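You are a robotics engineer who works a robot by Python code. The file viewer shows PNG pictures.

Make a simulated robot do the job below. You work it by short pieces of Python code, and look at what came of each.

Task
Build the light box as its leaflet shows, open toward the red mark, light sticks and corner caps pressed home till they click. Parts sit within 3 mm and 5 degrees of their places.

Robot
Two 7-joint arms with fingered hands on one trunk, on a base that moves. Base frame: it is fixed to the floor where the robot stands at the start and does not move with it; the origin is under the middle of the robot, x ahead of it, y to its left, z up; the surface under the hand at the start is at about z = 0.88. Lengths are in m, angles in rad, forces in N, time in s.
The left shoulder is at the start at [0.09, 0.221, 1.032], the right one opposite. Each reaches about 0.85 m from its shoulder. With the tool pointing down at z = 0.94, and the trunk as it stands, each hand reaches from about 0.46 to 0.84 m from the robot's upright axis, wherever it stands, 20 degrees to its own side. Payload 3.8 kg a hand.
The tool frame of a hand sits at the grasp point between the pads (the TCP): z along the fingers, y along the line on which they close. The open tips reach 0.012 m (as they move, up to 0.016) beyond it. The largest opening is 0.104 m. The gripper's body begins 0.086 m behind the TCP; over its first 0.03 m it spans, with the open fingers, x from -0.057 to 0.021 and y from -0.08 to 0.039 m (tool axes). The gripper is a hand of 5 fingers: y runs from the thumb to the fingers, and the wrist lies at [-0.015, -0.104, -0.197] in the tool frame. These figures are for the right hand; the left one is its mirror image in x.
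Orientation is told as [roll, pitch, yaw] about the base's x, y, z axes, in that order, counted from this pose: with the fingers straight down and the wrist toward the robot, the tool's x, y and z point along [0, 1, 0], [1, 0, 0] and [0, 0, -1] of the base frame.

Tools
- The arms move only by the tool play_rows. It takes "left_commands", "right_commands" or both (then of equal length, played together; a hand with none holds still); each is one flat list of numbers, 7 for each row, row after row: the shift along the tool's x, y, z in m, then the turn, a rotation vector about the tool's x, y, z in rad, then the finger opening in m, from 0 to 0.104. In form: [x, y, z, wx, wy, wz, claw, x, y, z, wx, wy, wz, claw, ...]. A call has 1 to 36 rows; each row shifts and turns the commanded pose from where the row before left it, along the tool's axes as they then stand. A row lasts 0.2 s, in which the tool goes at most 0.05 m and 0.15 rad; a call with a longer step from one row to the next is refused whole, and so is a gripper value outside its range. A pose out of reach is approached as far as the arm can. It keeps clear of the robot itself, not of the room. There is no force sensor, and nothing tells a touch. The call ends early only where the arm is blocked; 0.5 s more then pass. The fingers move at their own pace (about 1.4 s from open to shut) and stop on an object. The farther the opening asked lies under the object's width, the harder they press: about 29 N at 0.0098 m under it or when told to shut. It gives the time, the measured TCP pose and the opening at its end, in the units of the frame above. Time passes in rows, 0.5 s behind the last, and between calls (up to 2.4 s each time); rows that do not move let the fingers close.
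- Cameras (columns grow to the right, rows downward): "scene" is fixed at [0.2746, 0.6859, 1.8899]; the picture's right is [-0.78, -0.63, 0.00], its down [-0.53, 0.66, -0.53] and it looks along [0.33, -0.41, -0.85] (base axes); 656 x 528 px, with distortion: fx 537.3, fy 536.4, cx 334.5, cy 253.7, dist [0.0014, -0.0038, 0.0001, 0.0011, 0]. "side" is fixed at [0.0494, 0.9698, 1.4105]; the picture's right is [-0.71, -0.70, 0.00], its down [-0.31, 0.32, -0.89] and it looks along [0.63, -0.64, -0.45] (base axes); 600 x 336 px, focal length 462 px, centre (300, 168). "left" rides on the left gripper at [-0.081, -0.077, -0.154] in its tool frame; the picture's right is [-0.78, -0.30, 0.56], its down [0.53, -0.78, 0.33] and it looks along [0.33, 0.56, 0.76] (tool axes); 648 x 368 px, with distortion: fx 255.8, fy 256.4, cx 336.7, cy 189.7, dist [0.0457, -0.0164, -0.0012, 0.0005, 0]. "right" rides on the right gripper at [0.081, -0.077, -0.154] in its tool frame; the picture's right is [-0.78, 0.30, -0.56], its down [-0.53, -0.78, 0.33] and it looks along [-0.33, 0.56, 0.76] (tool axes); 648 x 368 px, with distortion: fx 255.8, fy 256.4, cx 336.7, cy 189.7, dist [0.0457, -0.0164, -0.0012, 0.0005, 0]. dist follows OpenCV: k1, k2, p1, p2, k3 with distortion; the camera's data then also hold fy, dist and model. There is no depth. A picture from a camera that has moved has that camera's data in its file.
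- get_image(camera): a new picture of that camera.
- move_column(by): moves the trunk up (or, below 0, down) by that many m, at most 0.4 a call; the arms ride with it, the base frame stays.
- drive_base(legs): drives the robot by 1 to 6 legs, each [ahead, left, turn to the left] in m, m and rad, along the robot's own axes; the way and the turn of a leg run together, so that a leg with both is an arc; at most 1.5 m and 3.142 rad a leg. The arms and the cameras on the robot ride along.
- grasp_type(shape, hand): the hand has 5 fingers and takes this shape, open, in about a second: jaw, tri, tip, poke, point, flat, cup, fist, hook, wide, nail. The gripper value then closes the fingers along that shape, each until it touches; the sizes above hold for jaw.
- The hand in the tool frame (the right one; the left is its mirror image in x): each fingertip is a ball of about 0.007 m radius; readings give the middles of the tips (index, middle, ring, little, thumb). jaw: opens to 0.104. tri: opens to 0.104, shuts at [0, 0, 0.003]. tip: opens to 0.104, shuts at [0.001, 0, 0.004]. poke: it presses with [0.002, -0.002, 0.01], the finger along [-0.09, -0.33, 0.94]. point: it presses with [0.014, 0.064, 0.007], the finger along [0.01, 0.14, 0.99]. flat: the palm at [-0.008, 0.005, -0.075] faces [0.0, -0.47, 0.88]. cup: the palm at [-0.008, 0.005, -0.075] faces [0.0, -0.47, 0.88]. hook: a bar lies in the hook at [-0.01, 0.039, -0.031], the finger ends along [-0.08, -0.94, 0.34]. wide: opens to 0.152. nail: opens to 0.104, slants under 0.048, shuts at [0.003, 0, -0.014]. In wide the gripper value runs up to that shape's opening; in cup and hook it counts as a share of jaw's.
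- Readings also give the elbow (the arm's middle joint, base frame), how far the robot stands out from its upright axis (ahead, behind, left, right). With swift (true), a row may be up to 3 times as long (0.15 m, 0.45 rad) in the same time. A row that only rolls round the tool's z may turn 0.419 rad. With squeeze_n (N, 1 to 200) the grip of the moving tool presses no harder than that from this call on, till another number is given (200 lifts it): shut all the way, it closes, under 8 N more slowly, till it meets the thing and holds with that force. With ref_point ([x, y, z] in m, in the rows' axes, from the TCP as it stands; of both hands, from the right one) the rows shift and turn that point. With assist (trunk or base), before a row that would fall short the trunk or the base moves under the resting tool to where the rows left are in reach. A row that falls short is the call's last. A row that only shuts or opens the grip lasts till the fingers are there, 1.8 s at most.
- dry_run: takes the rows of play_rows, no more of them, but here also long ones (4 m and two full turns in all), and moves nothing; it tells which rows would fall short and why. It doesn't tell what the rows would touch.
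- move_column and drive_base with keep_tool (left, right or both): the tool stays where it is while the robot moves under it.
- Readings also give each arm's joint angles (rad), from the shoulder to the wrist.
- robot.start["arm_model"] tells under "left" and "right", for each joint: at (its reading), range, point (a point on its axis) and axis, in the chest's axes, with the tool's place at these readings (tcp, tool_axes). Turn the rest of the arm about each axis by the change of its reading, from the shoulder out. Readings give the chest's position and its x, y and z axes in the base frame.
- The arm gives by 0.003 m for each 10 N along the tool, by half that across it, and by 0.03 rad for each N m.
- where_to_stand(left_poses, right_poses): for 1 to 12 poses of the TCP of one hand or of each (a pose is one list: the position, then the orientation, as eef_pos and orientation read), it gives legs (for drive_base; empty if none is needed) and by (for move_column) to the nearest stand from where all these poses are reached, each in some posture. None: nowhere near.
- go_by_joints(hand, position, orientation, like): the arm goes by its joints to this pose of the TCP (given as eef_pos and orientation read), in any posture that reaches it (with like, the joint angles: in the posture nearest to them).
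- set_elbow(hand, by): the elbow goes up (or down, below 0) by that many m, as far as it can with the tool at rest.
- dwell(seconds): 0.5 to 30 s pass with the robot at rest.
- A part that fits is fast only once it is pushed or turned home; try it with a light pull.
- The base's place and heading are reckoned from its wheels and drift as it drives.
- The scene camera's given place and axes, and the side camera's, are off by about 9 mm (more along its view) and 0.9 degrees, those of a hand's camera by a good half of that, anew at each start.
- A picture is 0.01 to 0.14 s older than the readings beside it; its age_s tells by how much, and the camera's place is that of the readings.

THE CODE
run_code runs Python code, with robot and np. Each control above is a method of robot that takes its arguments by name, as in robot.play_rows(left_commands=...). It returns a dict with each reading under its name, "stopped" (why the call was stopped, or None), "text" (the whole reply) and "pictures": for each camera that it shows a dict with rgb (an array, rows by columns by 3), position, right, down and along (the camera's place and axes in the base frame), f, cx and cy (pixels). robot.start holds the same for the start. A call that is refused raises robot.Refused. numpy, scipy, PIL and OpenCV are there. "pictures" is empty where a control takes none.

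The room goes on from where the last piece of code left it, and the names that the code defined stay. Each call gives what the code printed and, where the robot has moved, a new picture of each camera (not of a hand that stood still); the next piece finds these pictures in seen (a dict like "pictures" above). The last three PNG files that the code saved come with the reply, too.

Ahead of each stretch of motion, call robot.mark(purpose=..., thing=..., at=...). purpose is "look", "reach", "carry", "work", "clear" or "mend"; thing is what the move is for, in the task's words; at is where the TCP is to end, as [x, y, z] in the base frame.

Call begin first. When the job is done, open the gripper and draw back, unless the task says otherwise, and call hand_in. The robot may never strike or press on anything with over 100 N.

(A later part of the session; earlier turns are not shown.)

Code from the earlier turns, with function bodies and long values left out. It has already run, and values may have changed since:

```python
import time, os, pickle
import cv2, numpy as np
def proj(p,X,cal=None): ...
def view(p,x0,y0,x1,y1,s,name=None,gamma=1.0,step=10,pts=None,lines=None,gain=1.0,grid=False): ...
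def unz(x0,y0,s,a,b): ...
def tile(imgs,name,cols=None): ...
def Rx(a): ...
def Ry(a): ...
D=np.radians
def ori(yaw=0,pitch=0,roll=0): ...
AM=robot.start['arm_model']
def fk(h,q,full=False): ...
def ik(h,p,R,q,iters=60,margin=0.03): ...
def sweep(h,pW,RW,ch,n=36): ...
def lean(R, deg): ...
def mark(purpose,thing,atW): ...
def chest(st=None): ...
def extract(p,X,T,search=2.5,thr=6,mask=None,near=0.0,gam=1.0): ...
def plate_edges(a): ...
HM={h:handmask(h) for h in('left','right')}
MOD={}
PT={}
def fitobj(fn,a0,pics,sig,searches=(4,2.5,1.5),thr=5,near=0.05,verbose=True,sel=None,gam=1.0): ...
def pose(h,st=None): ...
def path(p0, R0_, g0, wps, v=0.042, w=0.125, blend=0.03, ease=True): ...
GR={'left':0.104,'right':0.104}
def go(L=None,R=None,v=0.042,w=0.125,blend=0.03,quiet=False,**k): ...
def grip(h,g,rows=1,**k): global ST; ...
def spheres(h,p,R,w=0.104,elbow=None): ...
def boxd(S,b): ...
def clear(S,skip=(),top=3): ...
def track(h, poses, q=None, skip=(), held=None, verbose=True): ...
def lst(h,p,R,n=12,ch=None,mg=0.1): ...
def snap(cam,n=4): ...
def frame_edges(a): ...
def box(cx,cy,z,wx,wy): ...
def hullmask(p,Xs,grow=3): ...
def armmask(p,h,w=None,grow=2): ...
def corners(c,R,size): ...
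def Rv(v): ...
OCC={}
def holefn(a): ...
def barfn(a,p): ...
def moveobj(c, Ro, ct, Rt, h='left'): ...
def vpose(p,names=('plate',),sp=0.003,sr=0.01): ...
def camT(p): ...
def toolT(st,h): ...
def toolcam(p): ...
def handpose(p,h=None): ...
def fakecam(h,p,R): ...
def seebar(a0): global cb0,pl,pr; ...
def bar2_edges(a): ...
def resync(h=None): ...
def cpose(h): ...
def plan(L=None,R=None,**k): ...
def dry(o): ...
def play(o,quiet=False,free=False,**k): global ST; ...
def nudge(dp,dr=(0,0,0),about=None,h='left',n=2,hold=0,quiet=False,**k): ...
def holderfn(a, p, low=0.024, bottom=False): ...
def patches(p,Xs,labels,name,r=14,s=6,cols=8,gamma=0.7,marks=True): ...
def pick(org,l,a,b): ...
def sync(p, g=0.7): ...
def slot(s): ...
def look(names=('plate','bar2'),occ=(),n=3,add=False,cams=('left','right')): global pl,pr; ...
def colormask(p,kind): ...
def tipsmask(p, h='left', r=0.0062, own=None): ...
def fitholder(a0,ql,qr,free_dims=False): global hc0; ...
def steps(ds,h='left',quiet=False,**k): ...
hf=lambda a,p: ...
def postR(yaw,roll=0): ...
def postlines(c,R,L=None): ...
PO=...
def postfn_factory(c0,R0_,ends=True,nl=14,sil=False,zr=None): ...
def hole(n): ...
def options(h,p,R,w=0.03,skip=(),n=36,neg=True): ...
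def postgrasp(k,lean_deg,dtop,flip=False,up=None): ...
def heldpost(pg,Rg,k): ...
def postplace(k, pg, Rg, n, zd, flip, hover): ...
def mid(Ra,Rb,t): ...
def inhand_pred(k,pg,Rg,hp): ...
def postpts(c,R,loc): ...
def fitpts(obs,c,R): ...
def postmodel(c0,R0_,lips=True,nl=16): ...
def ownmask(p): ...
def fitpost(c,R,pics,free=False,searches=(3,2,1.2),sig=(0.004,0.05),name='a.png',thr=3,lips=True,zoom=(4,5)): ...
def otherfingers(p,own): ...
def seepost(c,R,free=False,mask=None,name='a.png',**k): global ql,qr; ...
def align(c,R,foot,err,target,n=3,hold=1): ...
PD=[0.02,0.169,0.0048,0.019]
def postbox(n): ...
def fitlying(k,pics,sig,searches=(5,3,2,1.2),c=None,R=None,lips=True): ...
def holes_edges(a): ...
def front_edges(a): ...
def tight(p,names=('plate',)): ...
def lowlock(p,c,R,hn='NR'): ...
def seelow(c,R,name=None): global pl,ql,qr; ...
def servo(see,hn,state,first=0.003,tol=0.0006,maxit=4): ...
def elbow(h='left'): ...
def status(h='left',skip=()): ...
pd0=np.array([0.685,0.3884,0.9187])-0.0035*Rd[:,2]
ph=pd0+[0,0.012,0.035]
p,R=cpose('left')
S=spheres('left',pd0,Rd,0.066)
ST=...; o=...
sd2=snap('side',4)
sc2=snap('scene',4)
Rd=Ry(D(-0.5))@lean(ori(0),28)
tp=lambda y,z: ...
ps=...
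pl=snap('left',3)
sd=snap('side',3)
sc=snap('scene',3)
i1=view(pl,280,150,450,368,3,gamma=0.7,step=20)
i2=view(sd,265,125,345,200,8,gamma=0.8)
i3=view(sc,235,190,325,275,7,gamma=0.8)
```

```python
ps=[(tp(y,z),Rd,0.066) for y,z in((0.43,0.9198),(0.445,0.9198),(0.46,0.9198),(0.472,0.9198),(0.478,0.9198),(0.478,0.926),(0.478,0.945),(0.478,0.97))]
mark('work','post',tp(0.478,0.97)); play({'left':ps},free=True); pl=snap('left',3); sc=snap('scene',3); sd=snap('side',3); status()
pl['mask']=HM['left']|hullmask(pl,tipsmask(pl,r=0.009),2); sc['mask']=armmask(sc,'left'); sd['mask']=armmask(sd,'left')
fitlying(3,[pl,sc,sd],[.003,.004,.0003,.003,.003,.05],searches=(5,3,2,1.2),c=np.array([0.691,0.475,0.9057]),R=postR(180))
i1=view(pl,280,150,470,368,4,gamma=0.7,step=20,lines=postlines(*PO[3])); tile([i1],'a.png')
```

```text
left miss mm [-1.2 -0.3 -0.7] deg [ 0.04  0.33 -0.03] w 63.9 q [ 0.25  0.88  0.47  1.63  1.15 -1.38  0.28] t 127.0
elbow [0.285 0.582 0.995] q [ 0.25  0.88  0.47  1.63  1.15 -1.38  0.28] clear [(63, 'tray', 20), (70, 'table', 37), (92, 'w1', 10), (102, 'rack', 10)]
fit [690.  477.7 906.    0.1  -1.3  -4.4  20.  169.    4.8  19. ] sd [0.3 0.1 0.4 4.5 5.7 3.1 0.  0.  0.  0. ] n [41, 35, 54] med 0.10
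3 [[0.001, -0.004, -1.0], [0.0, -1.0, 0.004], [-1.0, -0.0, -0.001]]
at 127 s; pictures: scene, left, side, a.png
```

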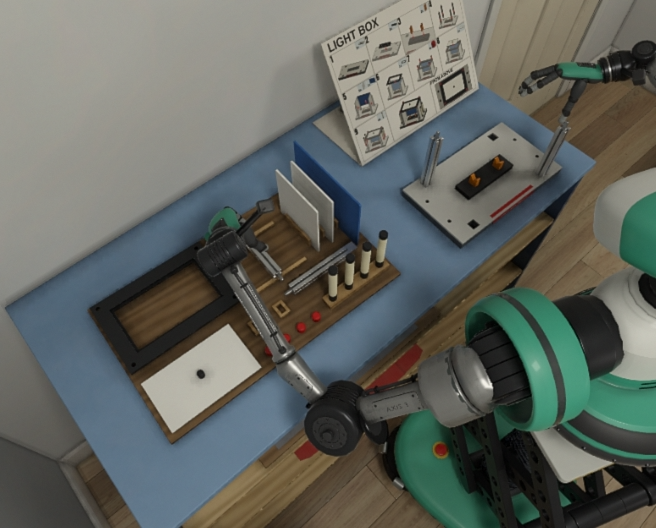

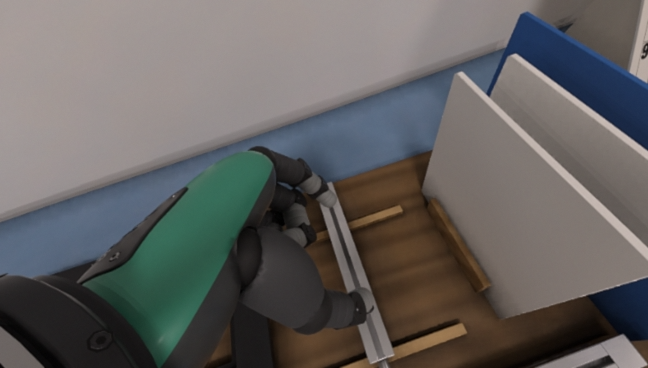

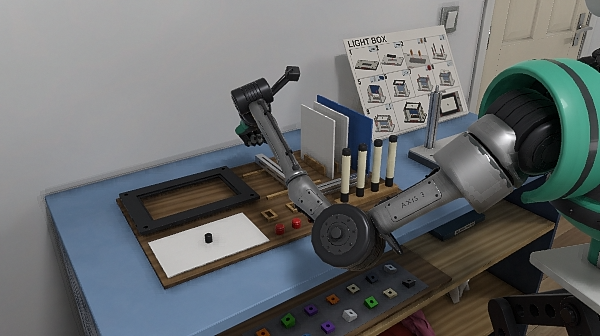

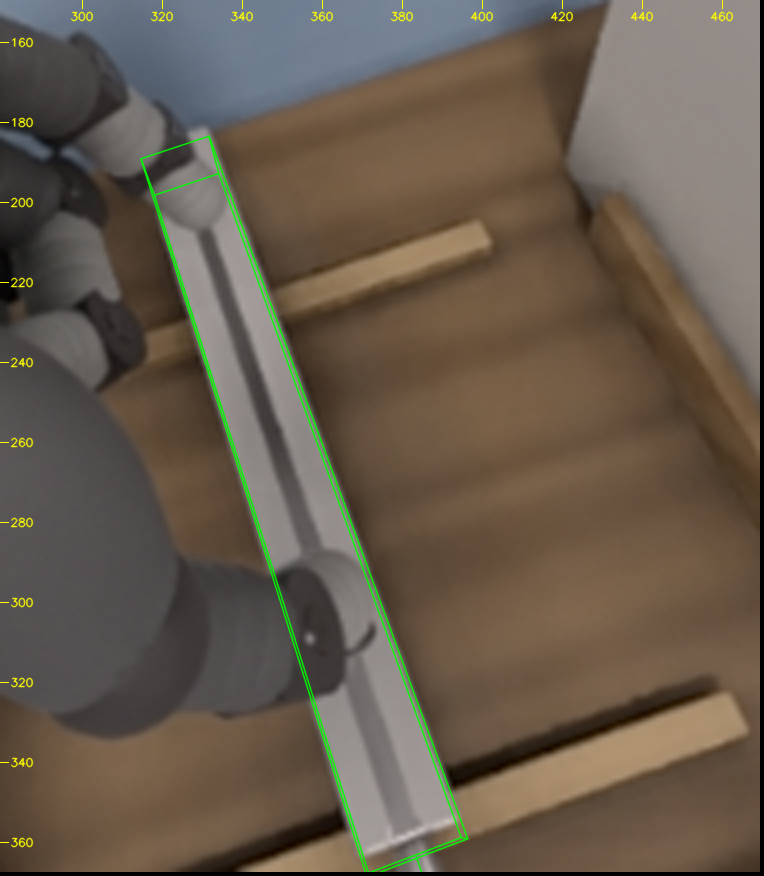

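```python
def track(h,poses,q=None,skip=(),held=None,verbose=True):
    global TRK
    pc,Rc=chest(); q=np.array(ST[h+'_joint angles']) if q is None else q; worst=[];mg=[];bad=[];ez_=[]
    for i,(p,R,g) in enumerate(poses):
        q,e=ik(h,Rc.T@(p-pc),Rc.T@R,q,margin=0.0)
        if e>2e-3: bad.append(i)
        el=Rc@fk(h,q,True)[2][3]+pc; S=spheres(h,p,R,g,el); ez_.append(el[2])
        if ST[h+'_shape'] in('tri','tip'): S[[18,19,20,23,24,25],3]=-1
        worst.append(clear(S,skip,1)[0]+(i,)); mg.append(np.min(np.minimum(q-AM[h]['lim'][:,0],AM[h]['lim'][:,1]-q)))
        if held is not None:
            Hs=np.array(held,float).copy(); Hs[:,:3]=Hs[:,:3]@R.T+p; worst.append(clear(Hs,skip,1)[0]+(i,'held'))
    TRK=dict(clear=sorted(worst)[0][0],margin=min(mg),bad=bad)
    if verbose: print(h,'n',len(poses),'bad',bad,'margin %.2f'%min(mg),'end q',np.round(q,2),'elbow',np.round(el,2),'zmin %.2f'%min(ez_),'clear',sorted(worst)[:3])
    return q
def safe(o,minc=10,**k):
    ok=True
    for h in o:
        track(h,o[h],**k); ok&=TRK['clear']>=minc
    if not ok: print('NOT CLEAR'); return False
    return dry(o)
def raise_elbow(h,p,R,q,z):
    c=[a for a in sweep(h,p,R,chest(),72) if a[0][5]*q[5]>0 and np.abs(a[0]-q).max()<2.2]
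    return min(c,key=lambda a:abs(a[1][2]-z)+0.03*np.linalg.norm(a[0]-q))[0]
PO[3]=[np.array([0.6928,0.4777,0.9057]),postR(179.8)]
pg,Rg=postgrasp(3,33,0.055); pg=pg+[0,0,-0.0015]+0.0015*Rg[:,1]; ph=pg+[0,0,0.04]
pp_,Rp=postplace(3,pg,Rg,'FR',-90,False,0.012)
p,R=cpose('left')
o=plan(L=[(ph+[0.01,0,0.035],mid(R,Rg,0.5),0.05),(ph,Rg,0.036)]); q=track('left',o['left'])
carry=[(pg+[0,0,0.06],None,None,0.03),(pg+[-0.01,0,0.18],mid(Rg,Rp,0.1)),((0.62,0.36,1.20),mid(Rg,Rp,0.35)),((0.59,0.05,1.235),mid(Rg,Rp,0.7)),((0.59,-0.14,1.20),Rp),(pp_+[0,0,0.06],Rp),(pp_,Rp,None,0.02)]
c1=path(pg,Rg,0.0,carry+[(pp_-[0,0,0.031],Rp)])
for z in(None,1.15,1.2,1.25):
    q0=q if z is None else raise_elbow('left',pg,Rg,q,z); print(z,np.round(q0,2)); track('left',c1,q0,held=heldpost(pg,Rg,3),skip=('tray','table','plate'))
```

```text
left n 16 bad [] margin 0.61 end q [ 0.11  0.91  0.49  1.68  1.48 -1.4  -1.56] elbow [0.26 0.6  1.  ] zmin 0.99 clear [(44, 'tray', 10, 15), (48, 'tray', 10, 14), (52, 'w1', 8, 12)]
None [ 0.11  0.91  0.49  1.68  1.48 -1.4  -1.56]
left n 29 bad [] margin 0.47 end q [ 1.1   0.18 -1.03  1.49  0.3  -0.92  1.87] elbow [0.4  0.32 1.02] zmin 0.99 clear [(-5, 'st4', 37, 24), (-5, 'st4', 37, 25), (-4, 'st4', 37, 26)]
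1.15 [-0.96  1.44  0.9   1.66  2.16 -0.78 -1.79]
left n 29 bad [20, 21, 22, 23, 24, 25, 26, 27, 28] margin 0.00 end q [-1.15  2.57  1.12  1.84  0.46 -0.56  2.75] elbow [0.44 0.42 1.23] zmin 1.14 clear [(47, 'pFL', 0, 17, 'held'), (48, 'pFL', 3, 28), (52, 'bar', 0, 27, 'held')]
1.2 [ 0.56  1.72 -0.79  1.66  2.49 -0.65 -1.98]
left n 29 bad [20, 21, 22, 23, 24, 25, 26, 27, 28] margin 0.00 end q [-1.15  2.57  1.12  1.84  0.46 -0.56  2.75] elbow [0.44 0.42 1.23] zmin 1.20 clear [(47, 'pFL', 0, 17, 'held'), (48, 'pFL', 3, 28), (52, 'bar', 0, 27, 'held')]
1.25 [ 0.15  1.83 -0.5   1.66  2.77 -0.59 -2.16]
left n 29 bad [16, 17, 18, 19, 20, 21, 22, 23, 24, 25, 26, 27, 28] margin 0.00 end q [-1.15  2.57  0.94  1.79  2.86  0.43  0.3 ] elbow [0.44 0.42 1.22] zmin 1.22 clear [(47, 'pFL', 0, 17, 'held'), (48, 'pFL', 3, 28), (52, 'bar', 0, 27, 'held')]
at 127 s; pictures: none, as the robot has not moved
```

```python
print('hover'); lst('left',ph,Rg,n=24)
pc,Rc=chest(); q_=q.copy()
for i,(p_,R_,g) in enumerate(c1):
    q_,e=ik('left',Rc.T@(p_-pc),Rc.T@R_,q_,margin=0); el=Rc@fk('left',q_,True)[2][3]+pc
    if i%2==0: print(i,np.round(p_,2),np.round(q_,2),np.round(el,2),clear(spheres('left',p_,R_,0.02,el),('tray','table'),1))
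```

```text
hover
   [ 2.27  0.14  2.2   1.68  1.67  1.41 -0.01] el [0.41 0.36 1.31] mg 0.36
   [2.1  0.04 2.05 1.68 1.85 1.59 0.02] el [0.43 0.32 1.27] mg 0.42
   [ 1.91 -0.04  1.89  1.68  2.05  1.76  0.09] el [0.43 0.3  1.22] mg 0.25
   [ 0.32  0.67  0.57  1.68 -1.92  1.65  1.52] el [0.29 0.54 0.95] mg 0.36
   [ 0.32  0.67  0.57  1.68  1.22 -1.65 -1.62] el [0.29 0.54 0.95] mg 0.36
   [ 0.17  0.84  0.5   1.68 -1.73  1.47  1.57] el [0.27 0.58 0.98] mg 0.53
   [ 0.17  0.84  0.5   1.68  1.41 -1.47 -1.57] el [0.27 0.58 0.98] mg 0.53
   [ 0.01  1.02  0.47  1.68 -1.55  1.29  1.58] el [0.25 0.62 1.02] mg 0.72
   [ 0.01  1.02  0.47  1.68  1.59 -1.29 -1.56] el [0.25 0.62 1.02] mg 0.72
   [-0.21  1.21  0.5   1.68 -1.36  1.11  1.56] el [0.25 0.64 1.07] mg 0.83
   [-0.21  1.21  0.5   1.68  1.79 -1.11 -1.58] el [0.25 0.64 1.07] mg 0.83
   [ 2.49  1.77 -2.38  1.68 -1.13  0.93  1.49] el [0.25 0.66 1.12] mg 0.19
   [ 2.49  1.77 -2.38  1.68  2.01 -0.93 -1.65] el [0.25 0.66 1.12] mg 0.19
   [-0.65  1.37  0.77  1.68 -1.13  0.93  1.49] el [0.25 0.66 1.12] mg 0.50
   [-0.65  1.37  0.77  1.68  2.01 -0.93 -1.65] el [0.25 0.66 1.12] mg 0.50
   [ 1.2   1.7  -1.26  1.68 -0.86  0.78  1.36] el [0.25 0.66 1.18] mg 0.83
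   [ 1.2   1.7  -1.26  1.68  2.28 -0.78 -1.79] el [0.25 0.66 1.18] mg 0.58
   [ 0.36  1.84 -0.59  1.68 -0.51  0.66  1.14] el [0.26 0.64 1.23] mg 0.73
   [ 0.36  1.84 -0.59  1.68  2.63 -0.66 -2.  ] el [0.26 0.64 1.23] mg 0.23
   [ 0.06  2.02 -0.48  1.68 -0.08  0.61  0.84] el [0.28 0.62 1.28] mg 0.55
   [-0.12  2.2  -0.48  1.68  0.36  0.63  0.52] el [0.3  0.59 1.32] mg 0.37
   [-0.27  2.38 -0.53  1.68  0.74  0.73  0.27] el [0.32 0.54 1.34] mg 0.19
   [-0.27  2.38 -0.53  1.68 -2.4  -0.73 -2.87] el [0.32 0.54 1.34] mg 0.13
   [2.58 0.43 2.44 1.68 1.28 1.04 0.02] el [0.37 0.45 1.35] mg 0.12
   [ 2.44  0.28  2.33  1.68  1.48  1.22 -0.01] el [0.4  0.4  1.34] mg 0.23
0 [0.66 0.48 0.92] [ 0.09  0.88  0.48  1.67  1.46 -1.37 -1.61] [0.26 0.59 0.99] [(58, 'w1', 23)]
2 [0.66 0.48 0.99] [ 0.17  0.97  0.5   1.69  1.52 -1.46 -1.47] [0.27 0.6  1.01] [(58, 'w1', 8)]
4 [0.65 0.47 1.07] [ 0.33  1.1   0.46  1.66  1.63 -1.54 -1.22] [0.3  0.61 1.05] [(80, 'w1', 9)]
6 [0.64 0.43 1.13] [ 0.52  1.21  0.29  1.69  1.72 -1.5  -0.86] [0.31 0.62 1.09] [(90, 'w1', 10)]
8 [0.62 0.38 1.18] [ 0.86  1.29 -0.02  1.72  1.79 -1.44 -0.47] [0.33 0.62 1.12] [(130, 'w1', 30)]
10 [0.61 0.3  1.21] [ 1.11  1.17 -0.24  1.8   1.67 -1.41 -0.08] [0.36 0.59 1.12] [(150, 'st1', 37)]
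12 [0.61 0.22 1.22] [ 1.25  1.01 -0.4   1.85  1.5  -1.38  0.28] [0.39 0.55 1.12] [(104, 'st1', 37)]
14 [0.6  0.14 1.23] [ 1.36  0.83 -0.53  1.86  1.31 -1.37  0.63] [0.42 0.5  1.12] [(61, 'st1', 37)]
16 [0.59 0.05 1.23] [ 1.44  0.64 -0.65  1.81  1.12 -1.35  0.95] [0.44 0.45 1.13] [(36, 'st1', 37)]
18 [ 0.59 -0.02  1.22] [ 1.44  0.46 -0.75  1.74  0.91 -1.31  1.27] [0.45 0.39 1.12] [(26, 'st1', 37)]
20 [ 0.59 -0.1   1.21] [ 1.44  0.27 -0.82  1.62  0.71 -1.27  1.57] [0.44 0.34 1.11] [(20, 'st3', 37)]
22 [ 0.59 -0.15  1.17] [ 1.37  0.15 -0.89  1.53  0.54 -1.19  1.76] [0.43 0.3  1.09] [(8, 'st4', 37)]
24 [ 0.59 -0.16  1.09] [ 1.25  0.16 -0.96  1.52  0.43 -1.07  1.81] [0.42 0.31 1.06] [(-5, 'st4', 37)]
26 [ 0.59 -0.16  1.05] [ 1.18  0.17 -0.99  1.51  0.37 -1.01  1.84] [0.41 0.31 1.04] [(-4, 'st4', 37)]
28 [ 0.59 -0.16  1.  ] [ 1.1   0.18 -1.03  1.49  0.3  -0.92  1.87] [0.4  0.32 1.02] [(5, 'st3', 37)]
at 127 s; pictures: none, as the robot has not moved
```

```python
mark('reach','post',pg); ST=robot.grasp_type(shape='tri',hand='left'); GR['left']=0.104
p,R=cpose('left'); o=plan(L=[(ph+[0.01,0,0.035],mid(R,Rg,0.5),0.06),(ph,Rg,0.036)]); o['left']+=[o['left'][-1]]
if safe(o):
    play(o,free=True); status(); pl=snap('left',3); pl['mask']=HM['left']|hullmask(pl,tipsmask(pl,r=0.009),2)
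    fitlying(3,[pl],[.003,.003,.0003,.003,.003,.01],searches=(4,2,1.2)); view(pl,300,160,470,330,4,'a.png',gamma=0.7,step=20,lines=postlines(*PO[3]))
```

```text
left n 17 bad [] margin 0.60 end q [ 0.11  0.91  0.49  1.68  1.48 -1.4  -1.56] elbow [0.26 0.6  1.  ] zmin 0.99 clear [(44, 'tray', 10, 15), (44, 'tray', 10, 16), (48, 'tray', 10, 14)]
dry 17 rows: every row is in reach
left miss mm [ 1.5  1.3 -2.1] deg [-0.12 -0.12 -0.08] w 34.8 q [ 0.12  0.91  0.49  1.68  1.48 -1.41 -1.57] t 131.7
elbow [0.259 0.594 0.998] q [ 0.12  0.91  0.49  1.68  1.48 -1.41 -1.57] clear [(42, 'tray', 10), (49, 'table', 10), (55, 'w1', 23), (70, 'rack', 9)]
fit [694.3 477.1 905.7  -0.6  -0.4  -6.1  20.  169.    4.8  19. ] sd [0.5 0.3 0.4 4.3 4.3 3.3 0.  0.  0.  0. ] n [89] med 0.07
3 [[0.0, -0.01, -1.0], [-0.001, -1.0, 0.01], [-1.0, 0.001, -0.0]]
at 132 s; pictures: scene, left, side, a.png
```

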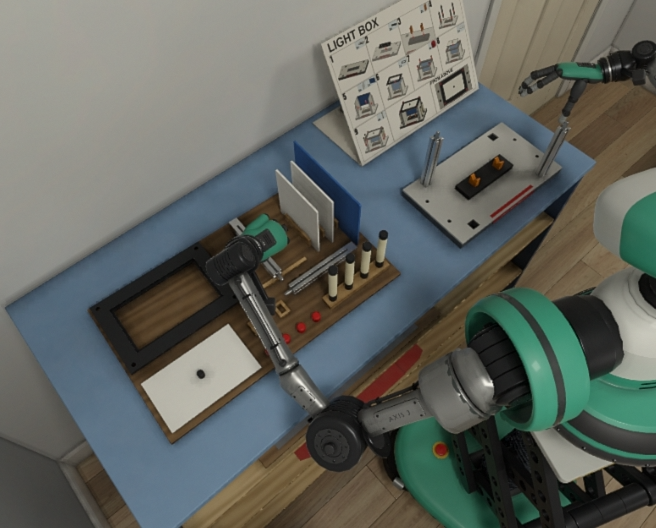

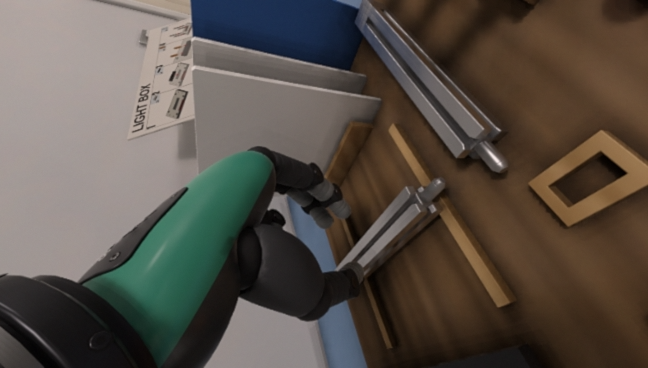

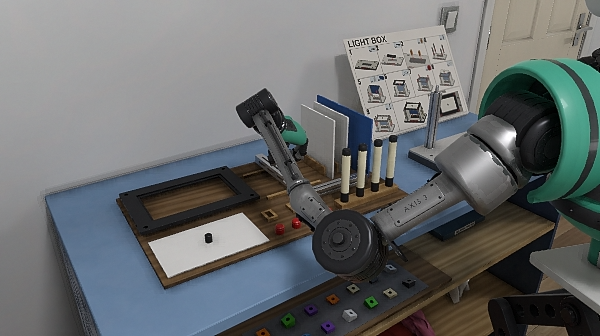

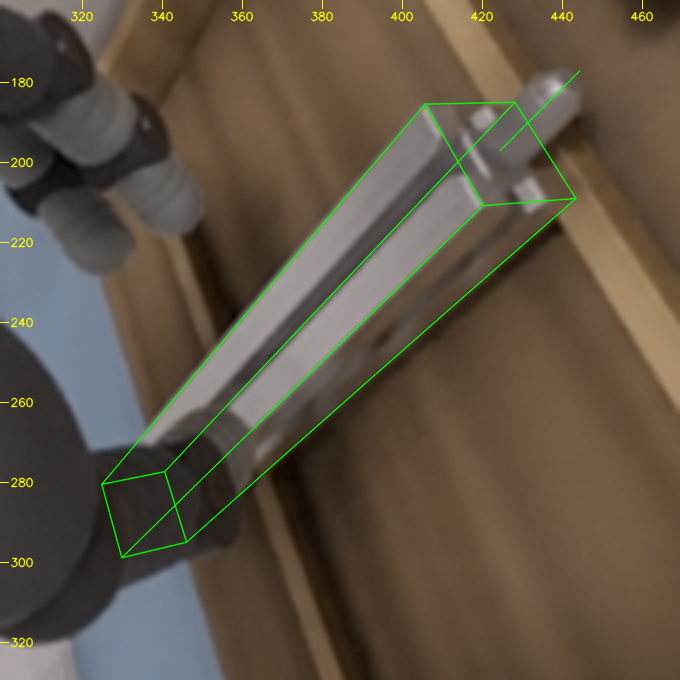

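```python
pg,Rg=postgrasp(3,32,0.056); pg=pg+[0,0,-0.0015]+0.0015*Rg[:,1]
sync(pl,0.5); go(L=[(pg+[0,0,0.02],Rg,0.036),(pg,Rg,0.036,0.015)])
grip('left',0.0,squeeze_n=14)
pp_,Rp=postplace(3,pg,Rg,'FR',-90,False,0.012); mark('carry','post',pp_)
go(L=[(pg+[0,0,0.02],None,None,0.01)]); pl=snap('left',3); print(ST['left_fingertips'])
c,R=inhand_pred(3,pg,Rg,handpose(pl)); view(pl,280,160,420,335,3,'a.png',gamma=0.7,lines=postlines(c,R))
```

```text
seen-cmd [ 0.8  0.4 -0.1] [-0.03 -0.16 -0.11]
left miss mm [-1.1 -1.2 -0.3] deg [ 0.03 -0.01  0.33] w 35.0 q [ 0.1   0.87  0.45  1.64  1.45 -1.36 -1.62] t 132.6
grip 0.0124 [[-0.0087, 0.0112, 0.0044], [0.009, 0.0118, 0.0042], [0.0249, -0.0063, -0.0562], [0.0363, -0.0083, -0.063], [-0.0006, -0.018, 0.0029]] None
left miss mm [-0.1 -1.3 -0.1] deg [0.09 0.05 0.27] w 10.1 q [ 0.11  0.89  0.46  1.66  1.46 -1.39 -1.58] t 135.3
[[-0.0105, 0.011, 0.0052], [0.009, 0.0118, 0.0042], [0.0249, -0.0053, -0.0653], [0.0374, -0.0047, -0.0698], [0.0, -0.0178, 0.0026]]
at 135 s; pictures: scene, left, side, a.png
```

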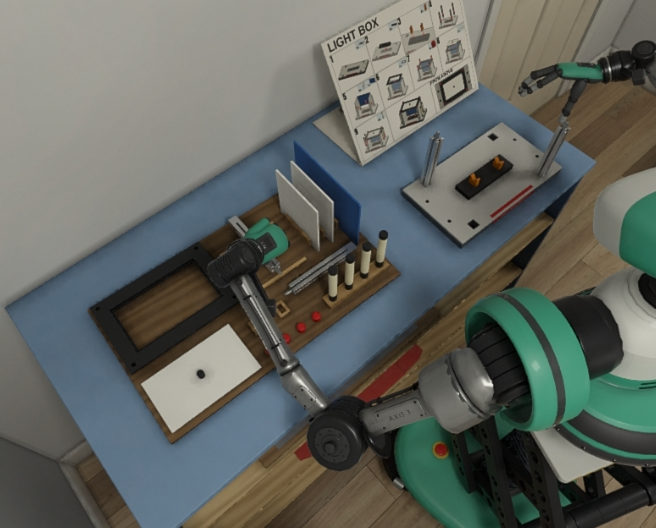

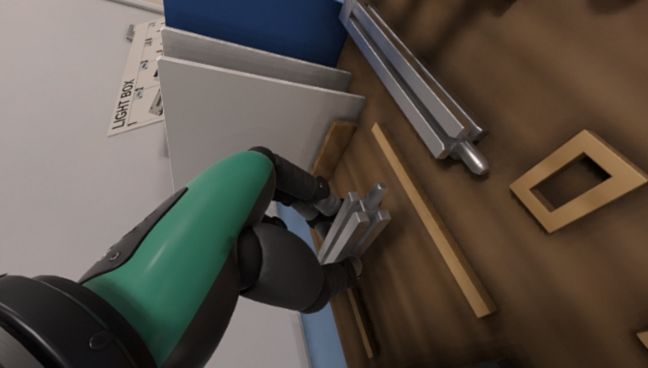

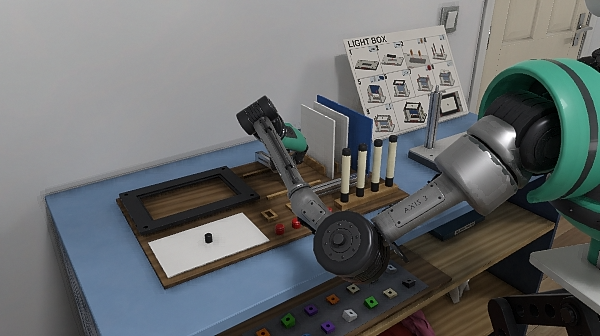

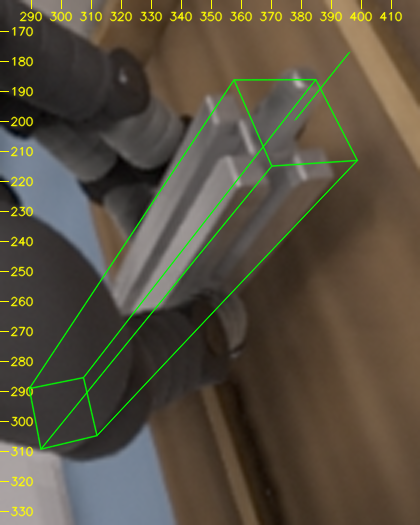

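```python
def setelbow(by,h='left'):
    global ST
    ST=robot.set_elbow(hand=h,by=by); status(h); p,R=pose(h); print('off',np.round((p-cpose(h)[0])*1000,1))
Rp=Rx(D(4))@Rp
o=plan(L=[(pg+[0,0,0.06],None,None,0.03),(pg+[-0.01,0,0.19],mid(Rg,Rp,0.1)),((0.62,0.36,1.21),mid(Rg,Rp,0.35)),((0.605,0.22,1.23),mid(Rg,Rp,0.52))])
if safe(o,held=heldpost(pg,Rg,3),skip=('tray','table')):
    play(o,free=True); status(); setelbow(0.09); print(ST['left_fingertips'])
    o=plan(L=[((0.59,0.05,1.24),mid(Rg,Rp,0.72)),((0.59,-0.14,1.20),Rp),(pp_+[0,0,0.06],Rp),(pp_,Rp,None,0.02)]); o['left']+=[o['left'][-1]]*2
    q=track('left',o['left'],held=heldpost(pg,Rg,3),skip=('plate',)); track('left',path(pp_,Rp,0.02,[(pp_-[0,0,0.032],Rp)]),q); dry(o)
```

```text
left n 13 bad [] margin 0.44 end q [ 1.31  0.97 -0.4   1.83  1.48 -1.45  0.31] elbow [0.4  0.54 1.13] zmin 1.00 clear [(63, 'w1', 8, 1), (63, 'w1', 8, 2), (63, 'w1', 13, 0)]
dry 13 rows: every row is in reach
left miss mm [ 0.7 -0.9 -2. ] deg [0.15 0.36 0.09] w 9.6 q [ 1.29  0.95 -0.37  1.83  1.45 -1.48  0.31] t 138.4
elbow [0.402 0.536 1.12 ] q [ 1.29  0.95 -0.37  1.83  1.45 -1.48  0.31] clear [(89, 'st1', 37), (118, 'st2', 37), (151, 'st3', 37), (160, 'tray', 37)]
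elbow [0.354 0.596 1.208] q [ 2.    1.26 -1.31  1.83  1.81 -1.08  0.29] clear [(185, 'blue', 30), (193, 'pFL', 10), (201, 'w2', 30), (203, 'st1', 37)]
off [ 0.6 -0.4 -1.6]
[[-0.0076, 0.0112, 0.0046], [0.0092, 0.0117, 0.0045], [0.0253, -0.0046, -0.0654], [0.0374, -0.0047, -0.0698], [0.0006, -0.0195, 0.003]]
left n 18 bad [] margin 0.66 end q [ 1.69  0.29 -1.65  1.5   0.62 -0.8   2.33] elbow [0.45 0.33 1.16] zmin 1.16 clear [(31, 'table', 0, 15, 'held'), (31, 'table', 0, 16, 'held'), (31, 'table', 0, 17, 'held')]
left n 1 bad [] margin 0.62 end q [ 1.64  0.28 -1.67  1.48  0.54 -0.78  2.38] elbow [0.45 0.33 1.15] zmin 1.15 clear [(51, 'st3', 37, 0)]
dry 18 rows: every row is in reach
at 140 s; pictures: scene, left, side
```

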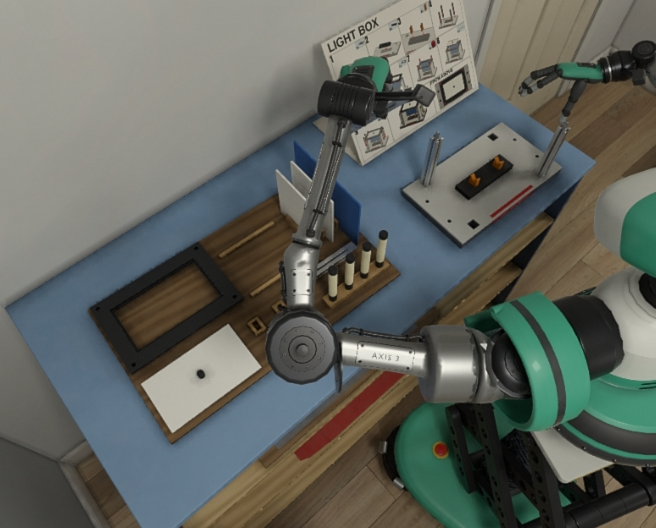

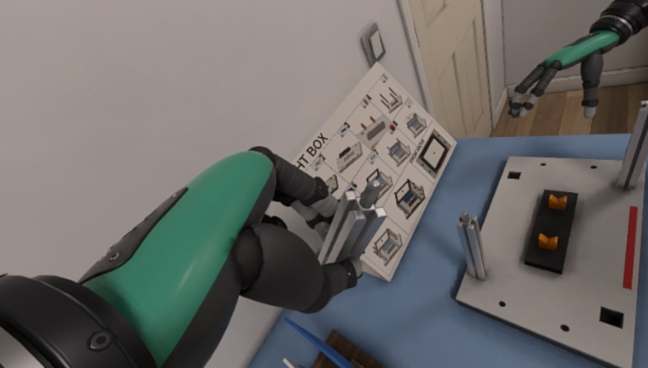

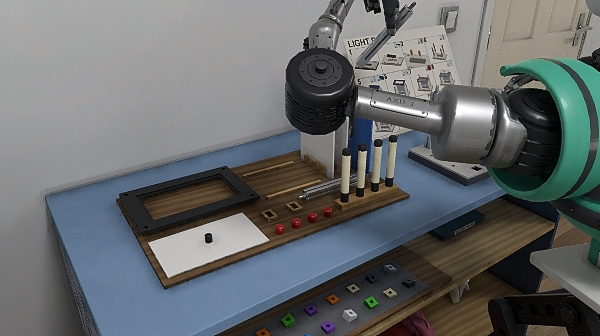

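```python
play(o,free=True); status(); print(ST['left_fingertips'])
c,R=inhand_pred(3,pg,Rg,cpose('left')); hp=cpose('left')[0]; dR=Rx(D(-7)); c=hp+dR@(c-hp); R=dR@R
ql,qr=look(occ=[corners(c,R,(0.04,0.04,0.21))])
i1=view(ql,280,160,420,335,4,gamma=0.7,step=20,lines=postlines(c,R)); i2=view(qr,220,0,380,240,3,gamma=0.8,step=20,lines=postlines(c,R)); tile([i1,i2],'a.png')
```

```text
left miss mm [ 1.2 -1.9 -0.5] deg [ 0.08 -0.23 -0.09] w 10.5 q [ 1.68  0.28 -1.64  1.49  0.61 -0.81  2.32] t 144.0
elbow [0.45  0.33  1.161] q [ 1.68  0.28 -1.64  1.49  0.61 -0.81  2.32] clear [(64, 'pFL', 2), (64, 'st3', 37), (66, 'st4', 37), (69, 'st2', 37)]
[[-0.0099, 0.0101, 0.0038], [0.0077, 0.0129, 0.0041], [0.0253, -0.0046, -0.0654], [0.0374, -0.0047, -0.0698], [0.0006, -0.0195, 0.003]]
left {'plate': 1} d [ 0.  -0.4  0.2 -1.4 -0.  -0. ]
right {'plate': 75, 'bar2': 6} d [ 0.8  0.2  0.5  0.2 -1.9 -0.3]
at 144 s; pictures: scene, left, side, a.png
```

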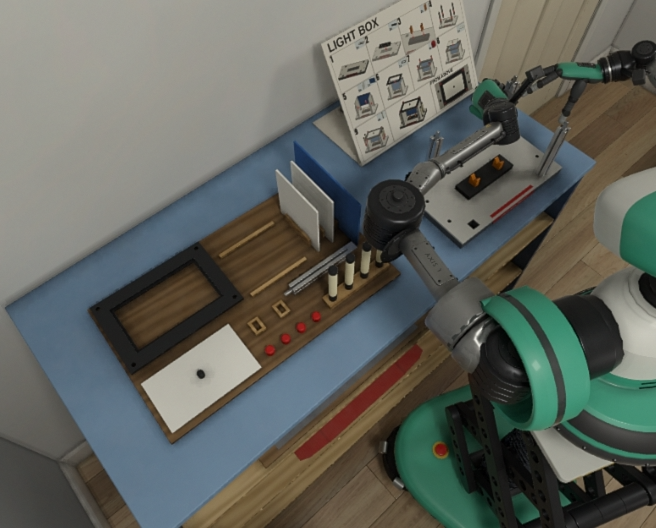

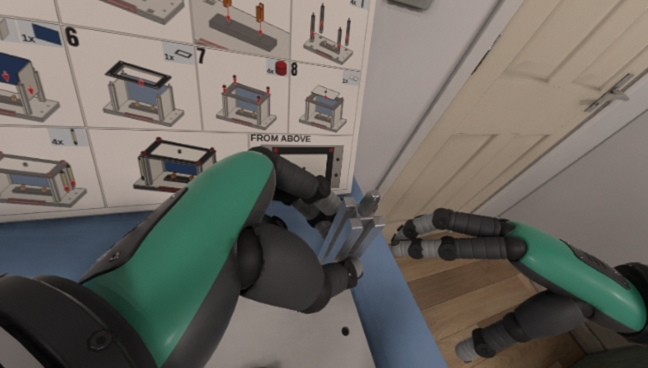

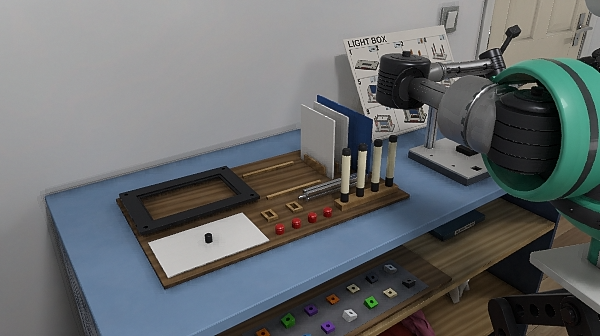

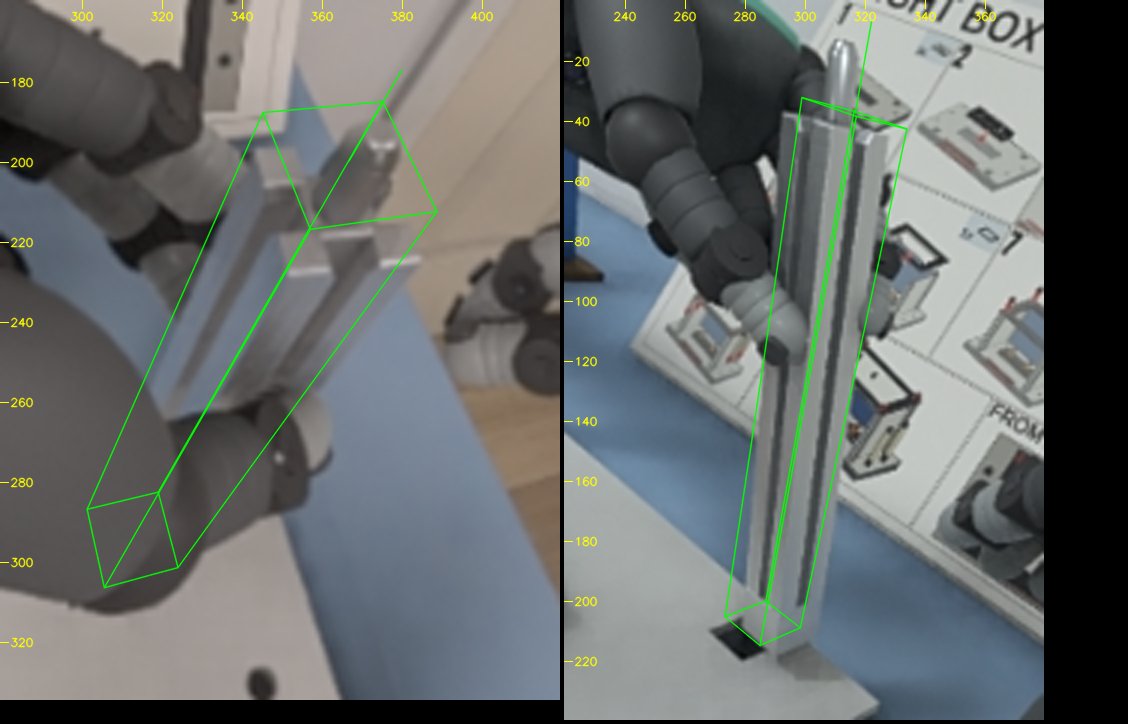

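```python
def cornerloc(R,sx,sy,top):
    v=np.round(np.array([sx,sy,0.])@R); v[2]=0; return 0.01*np.sign(v)+np.array([0,0,0.0845*(1 if top else -1)])
obs=[(qr,np.array([0,0,0.0845+0.018]),unz(220,0,3,842-564,42)),(qr,cornerloc(R,-1,-1,0),unz(220,0,3,778-564,661)),(qr,cornerloc(R,1,-1,0),unz(220,0,3,815-564,645)),(qr,cornerloc(R,-1,1,1),unz(220,0,3,781-564,113)),(qr,cornerloc(R,1,-1,1),unz(220,0,3,888-564,134)),
(ql,cornerloc(R,-1,1,1),unz(280,160,4,288,276)),(ql,cornerloc(R,-1,-1,1),unz(280,160,4,420,262)),(ql,cornerloc(R,1,1,1),unz(280,160,4,254,150))]
c,R=fitpts(obs,c,R)
def seeFR(c,R,name=None):
    global ql,qr,pl
    qr=look(occ=[corners(c,R,(0.026,0.026,0.2))],cams=('right',))[0]; pl=snap('left',3); pl['eo']={}
    # the left camera sees only the plate's right end here
    X,T=plate_edges(MOD['plate'][1]); m=ownmask(pl)|hullmask(pl,[corners(c,R,(0.024,0.024,0.2))],2)|hullmask(pl,[OCC['bar']],3); ql=dict(pl)
    for s in(3,1.5):
        I,U,N,G=extract(ql,X,T,s,6,mask=m,near=0.05); pl['eo']['plate']=(I,U,N); ql=tight(pl)
    print('left n',len(I),np.round(ql['d']*1000,1))
    ql['mask']=ownmask(ql); qr['mask']=HM['right']|hullmask(qr,[tipsmask(qr,r=0.009,own=ql)[2]],2)
    out=fitpost(c,R,[ql,qr],searches=(3,2,1.2),name=name,zoom=(2,0)); hp,hR=handpose(ql)
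    print('hand',np.round(hp*1000,1),'in hand',np.round((out[0]-hp)@hR*1000,1),np.round(hR.T@out[1][:,2],3)); return out
c2,R2,foot,err=seeFR(c,R,'a.png'); print(hole('FR'))
```

```text
res [-0.  -0.2 -0.9  0.2  1.1 -0.4 -0.4  0.2 -0.5  0.6 -0.2 -0.3  0.6 -0.3 -0.   0.1] rot [-3.7 -2.6 -4.8]
right {'plate': 78, 'bar2': 6} d [ 0.8  0.2  0.6  0.1 -2.  -0.3]
left n 13 [-0.2 -0.5  0.4 -1.2  0.2 -0.4]
fit [ 589.  -167.4  999.7   19.5   -9.5    4.5   20.   169.     4.8   19. ] sd [0.1 0.1 0.2 2.4 2.5 9.7 0.  0.  0.  0. ] n [41, 149] med 0.15
foot [ 593.2 -175.8  915.7] turn needed deg [5.58 3.07 4.66]
hand [ 590.5 -163.  1033.2] in hand [24.5 -1.6 23.2] [-0.746 -0.046 -0.664]
[ 0.5891 -0.1631  0.9056]
at 144 s; pictures: a.png
```

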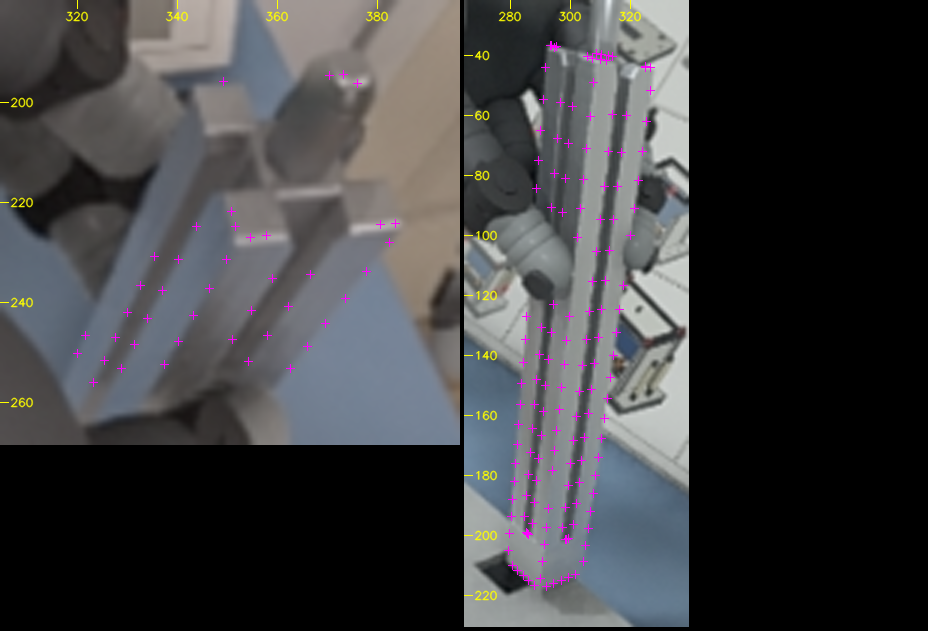

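```python
mark('carry','post',cpose('left')[0]+[0,0,-0.03])
(c2,R2,foot,err),ok=servo(seeFR,'FR',(c2,R2,foot,err),first=0.004,maxit=3); status(); print(ST['left_fingertips'])
if ok:
    d=hole('FR')-foot; steps([(d[0],d[1],0),(0,0,-0.001),(0,0,-0.0015),(0,0,-0.0015),(0,0,-0.0015)])
    c2,R2,foot,err=seeFR(c2+[d[0],d[1],-0.004],R2); print('off',np.round((hole('FR')-foot)*1000,1))
view(qr,255,180,305,230,9,'a.png',gamma=0.8,lines=[box(*hole('FR'),0.0208,0.0208)])
```

```text
off [ -4.1  12.7 -10.1]
nudge cmd [ 1.6  1.3 -5.4] read [ 0.2  1.8 -4.4] off [-0.4 -0.9  0.6] rot cmd [5.58 3.07 4.66] off [-0.04  0.2   0.12] w 0.0099
right {'plate': 76, 'bar2': 6} d [ 0.8  0.2  0.7 -0.  -1.6 -0.4]
left n 14 [-0.5 -0.5  0.2 -0.9  0.7 -0.6]
fit [ 589.9 -163.2  993.6   -6.1   10.8   46.    20.   169.     4.8   19. ] sd [ 0.2  0.2  0.2  3.3  3.6 14.3  0.   0.   0.   0. ] n [39, 108] med 0.32
foot [ 589.  -163.8  909.1] turn needed deg [ 0.35 -0.62 -2.64]
hand [ 592.2 -161.2 1028.3] in hand [24.7 -0.6 24.5] [-0.742 -0.043 -0.669]
off [ 0.1  0.6 -3.5]
nudge cmd [-1.  -0.2 -2.3] read [ 0.4  0.5 -3.2] off [ 1.  -0.1 -0.3] rot cmd [ 0.35 -0.62 -2.64] off [ 0.08 -0.25  0.16] w 0.0099
right {'plate': 76, 'bar2': 6} d [ 0.7  0.1  0.6  0.3 -2.1 -0.3]
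left n 14 [-0.4 -0.7  0.3 -1.4  0.6 -0.5]
fit [ 590.3 -163.2  992.1    8.4   -7.3  -10.6   20.   169.     4.8   19. ] sd [ 0.2  0.2  0.2  3.   3.2 13.1  0.   0.   0.   0. ] n [44, 103] med 0.33
foot [ 590.9 -162.5  907.6] turn needed deg [-0.48  0.42  0.61]
hand [ 591.8 -161.5 1026.1] in hand [24.2 -0.4 24. ] [-0.747 -0.043 -0.663]
off [-1.8 -0.7 -2. ]
nudge cmd [-1.   0.3 -0.3] read [-0.5  0.4 -0.3] off [ 1.5 -0.1 -0.4] rot cmd [-0.48  0.42  0.61] off [ 0.14 -0.29  0.19] w 0.0099
right {'plate': 77, 'bar2': 6} d [ 0.8  0.2  0.7 -0.  -1.9 -0.3]
left n 14 [-0.2 -0.  -0.  -0.   0.4 -0.1]
fit [ 589.4 -163.3  992.1   -1.3   -3.3    6.9   20.   169.     4.8   19. ] sd [ 0.2  0.2  0.2  3.7  3.9 13.8  0.   0.   0.   0. ] n [42, 108] med 0.39
foot [ 589.6 -163.4  907.6] turn needed deg [ 0.07  0.19 -0.4 ]
hand [ 591.2 -161.3 1025.6] in hand [23.8 -0.5 23.7] [-0.747 -0.046 -0.664]
off [-0.5  0.2 -2. ]
elbow [0.443 0.316 1.169] q [ 1.71  0.24 -1.64  1.44  0.74 -0.91  2.25] clear [(74, 'st3', 37), (74, 'st4', 37), (76, 'pFL', 2), (82, 'st2', 37)]
[[-0.0087, 0.0095, 0.0051], [0.0095, 0.0116, 0.0046], [0.0253, -0.0046, -0.0654], [0.0374, -0.0047, -0.0698], [-0.0007, -0.0191, 0.0032]]
steps read [-0.3  0.2 -1.2] off [ 1.7 -0.   3.9] [-0.37 -0.31  0.16] w 0.01
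right {'plate': 77, 'bar2': 6} d [ 0.7  0.2  0.7  0.1 -1.8 -0.2]
left n 14 [-0.4 -0.4  0.1 -0.7  0.6 -0.4]
fit [ 588.5 -163.2  990.7   -7.    -1.8  -10.1   20.   169.     4.8   19. ] sd [ 0.3  0.3  0.2  4.1  4.4 13.7  0.   0.   0.   0. ] n [42, 99] med 0.33
foot [ 589.  -163.9  906.2] turn needed deg [0.48 0.29 0.18]
hand [ 590.3 -160.8 1024.6] in hand [24.  -0.5 24.2] [-0.745 -0.047 -0.666]
off [ 0.2  0.7 -0.6]
at 148 s; pictures: scene, left, side, a.png
```

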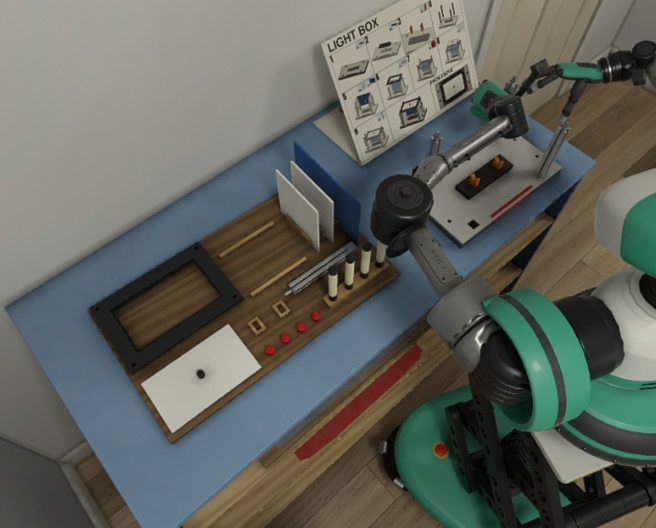

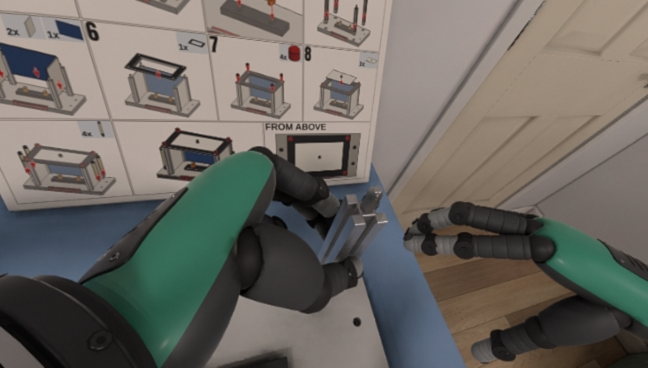

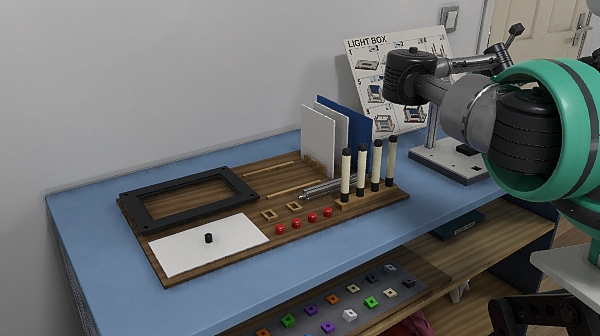

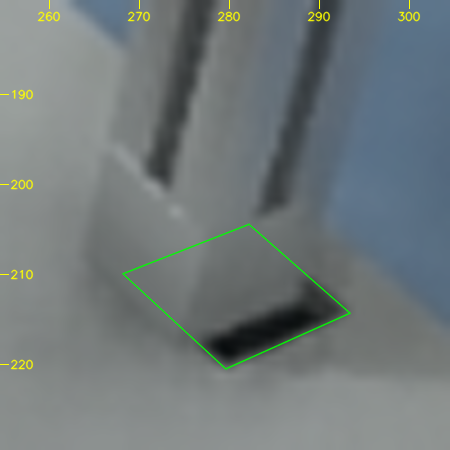

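```python
def score(fn,a,pics):
    s=0
    for q in pics:
        X,T=fn(a,q); I,U,N,G=extract(q,X,T,1.0,3,near=0.3); e=np.sum((proj(q,X[I])-U)*N,1); s+=np.sum(np.exp(-(e/0.35)**2))
    return s
def multistart(c,R,pics,offs=(-0.006,-0.003,0,0.003,0.006),dzs=(0,)):
    top=c+R[:,2]*0.035; res=[]
    for dx in offs:
        for dy in offs:
            dR=Rv(np.array([dy,-dx,0])/0.12); c1=top+dR@(c-top); R1=dR@R; fn=postmodel(c1,R1)
            a=fitobj(fn,[*c1,0,0,0,*PD],pics,[0.003]*3+[0.04]*3+[1e-5]*4,searches=(2,1.2),thr=3,near=0.12,sel=True,verbose=False)
            res.append((score(fn,a,pics),a[:3],Rv(a[3:6])@R1))
    res.sort(key=lambda r:-r[0]); print('scores',np.round([r[0] for r in res[::4]])); return res[0][1],res[0][2]
mark('mend','post',cpose('left')[0]+[0,0,0.006]); nudge([0,0,0.006],n=1,hold=1)
_=seeFR(c2+[0,0,0.002],R2); t=time.time(); c,R=multistart(_[0],_[1],[ql,qr]); print(time.time()-t)
c2,R2,foot,err=fitpost(c,R,[ql,qr],searches=(1.5,1.2),zoom=(2,0)); print('off',np.round((hole('FR')-foot)*1000,1))
```

```text
nudge cmd [0. 0. 6.] read [-0.9 -1.3  1.5] off [ 0.8 -1.4 -0.6] rot cmd [0. 0. 0.] off [0.12 0.06 0.14] w 0.0099
right {'plate': 76, 'bar2': 6} d [ 0.9  0.1  0.6  0.1 -2.  -0.2]
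left n 14 [ 0.2 -0.3  0.3 -0.9 -0.4  0.2]
fit [ 588.4 -163.3  992.     3.7   -8.7  -15.9   20.   169.     4.8   19. ] sd [ 0.2  0.2  0.2  4.   3.8 13.6  0.   0.   0.   0. ] n [44, 107] med 0.33
foot [ 589.6 -163.7  907.5] turn needed deg [0.27 0.78 1.09]
hand [ 590.  -161.5 1025.6] in hand [24.  -0.1 23.7] [-0.742 -0.06  -0.668]
scores [131. 129.  68.  60.  53.  47.  43.]
15.35262417793274
fit [ 586.3 -161.3  991.4    1.    -2.1   -2.5   20.   169.     4.8   19. ] sd [ 0.2  0.2  0.3  2.6  2.8 10.9  0.   0.   0.   0. ] n [45, 144] med 0.15
foot [ 584.8 -159.   907. ] turn needed deg [-1.53 -1.01  2.01]
off [ 4.3 -4.1 -1.4]
at 148 s; pictures: scene, side, a.png
```

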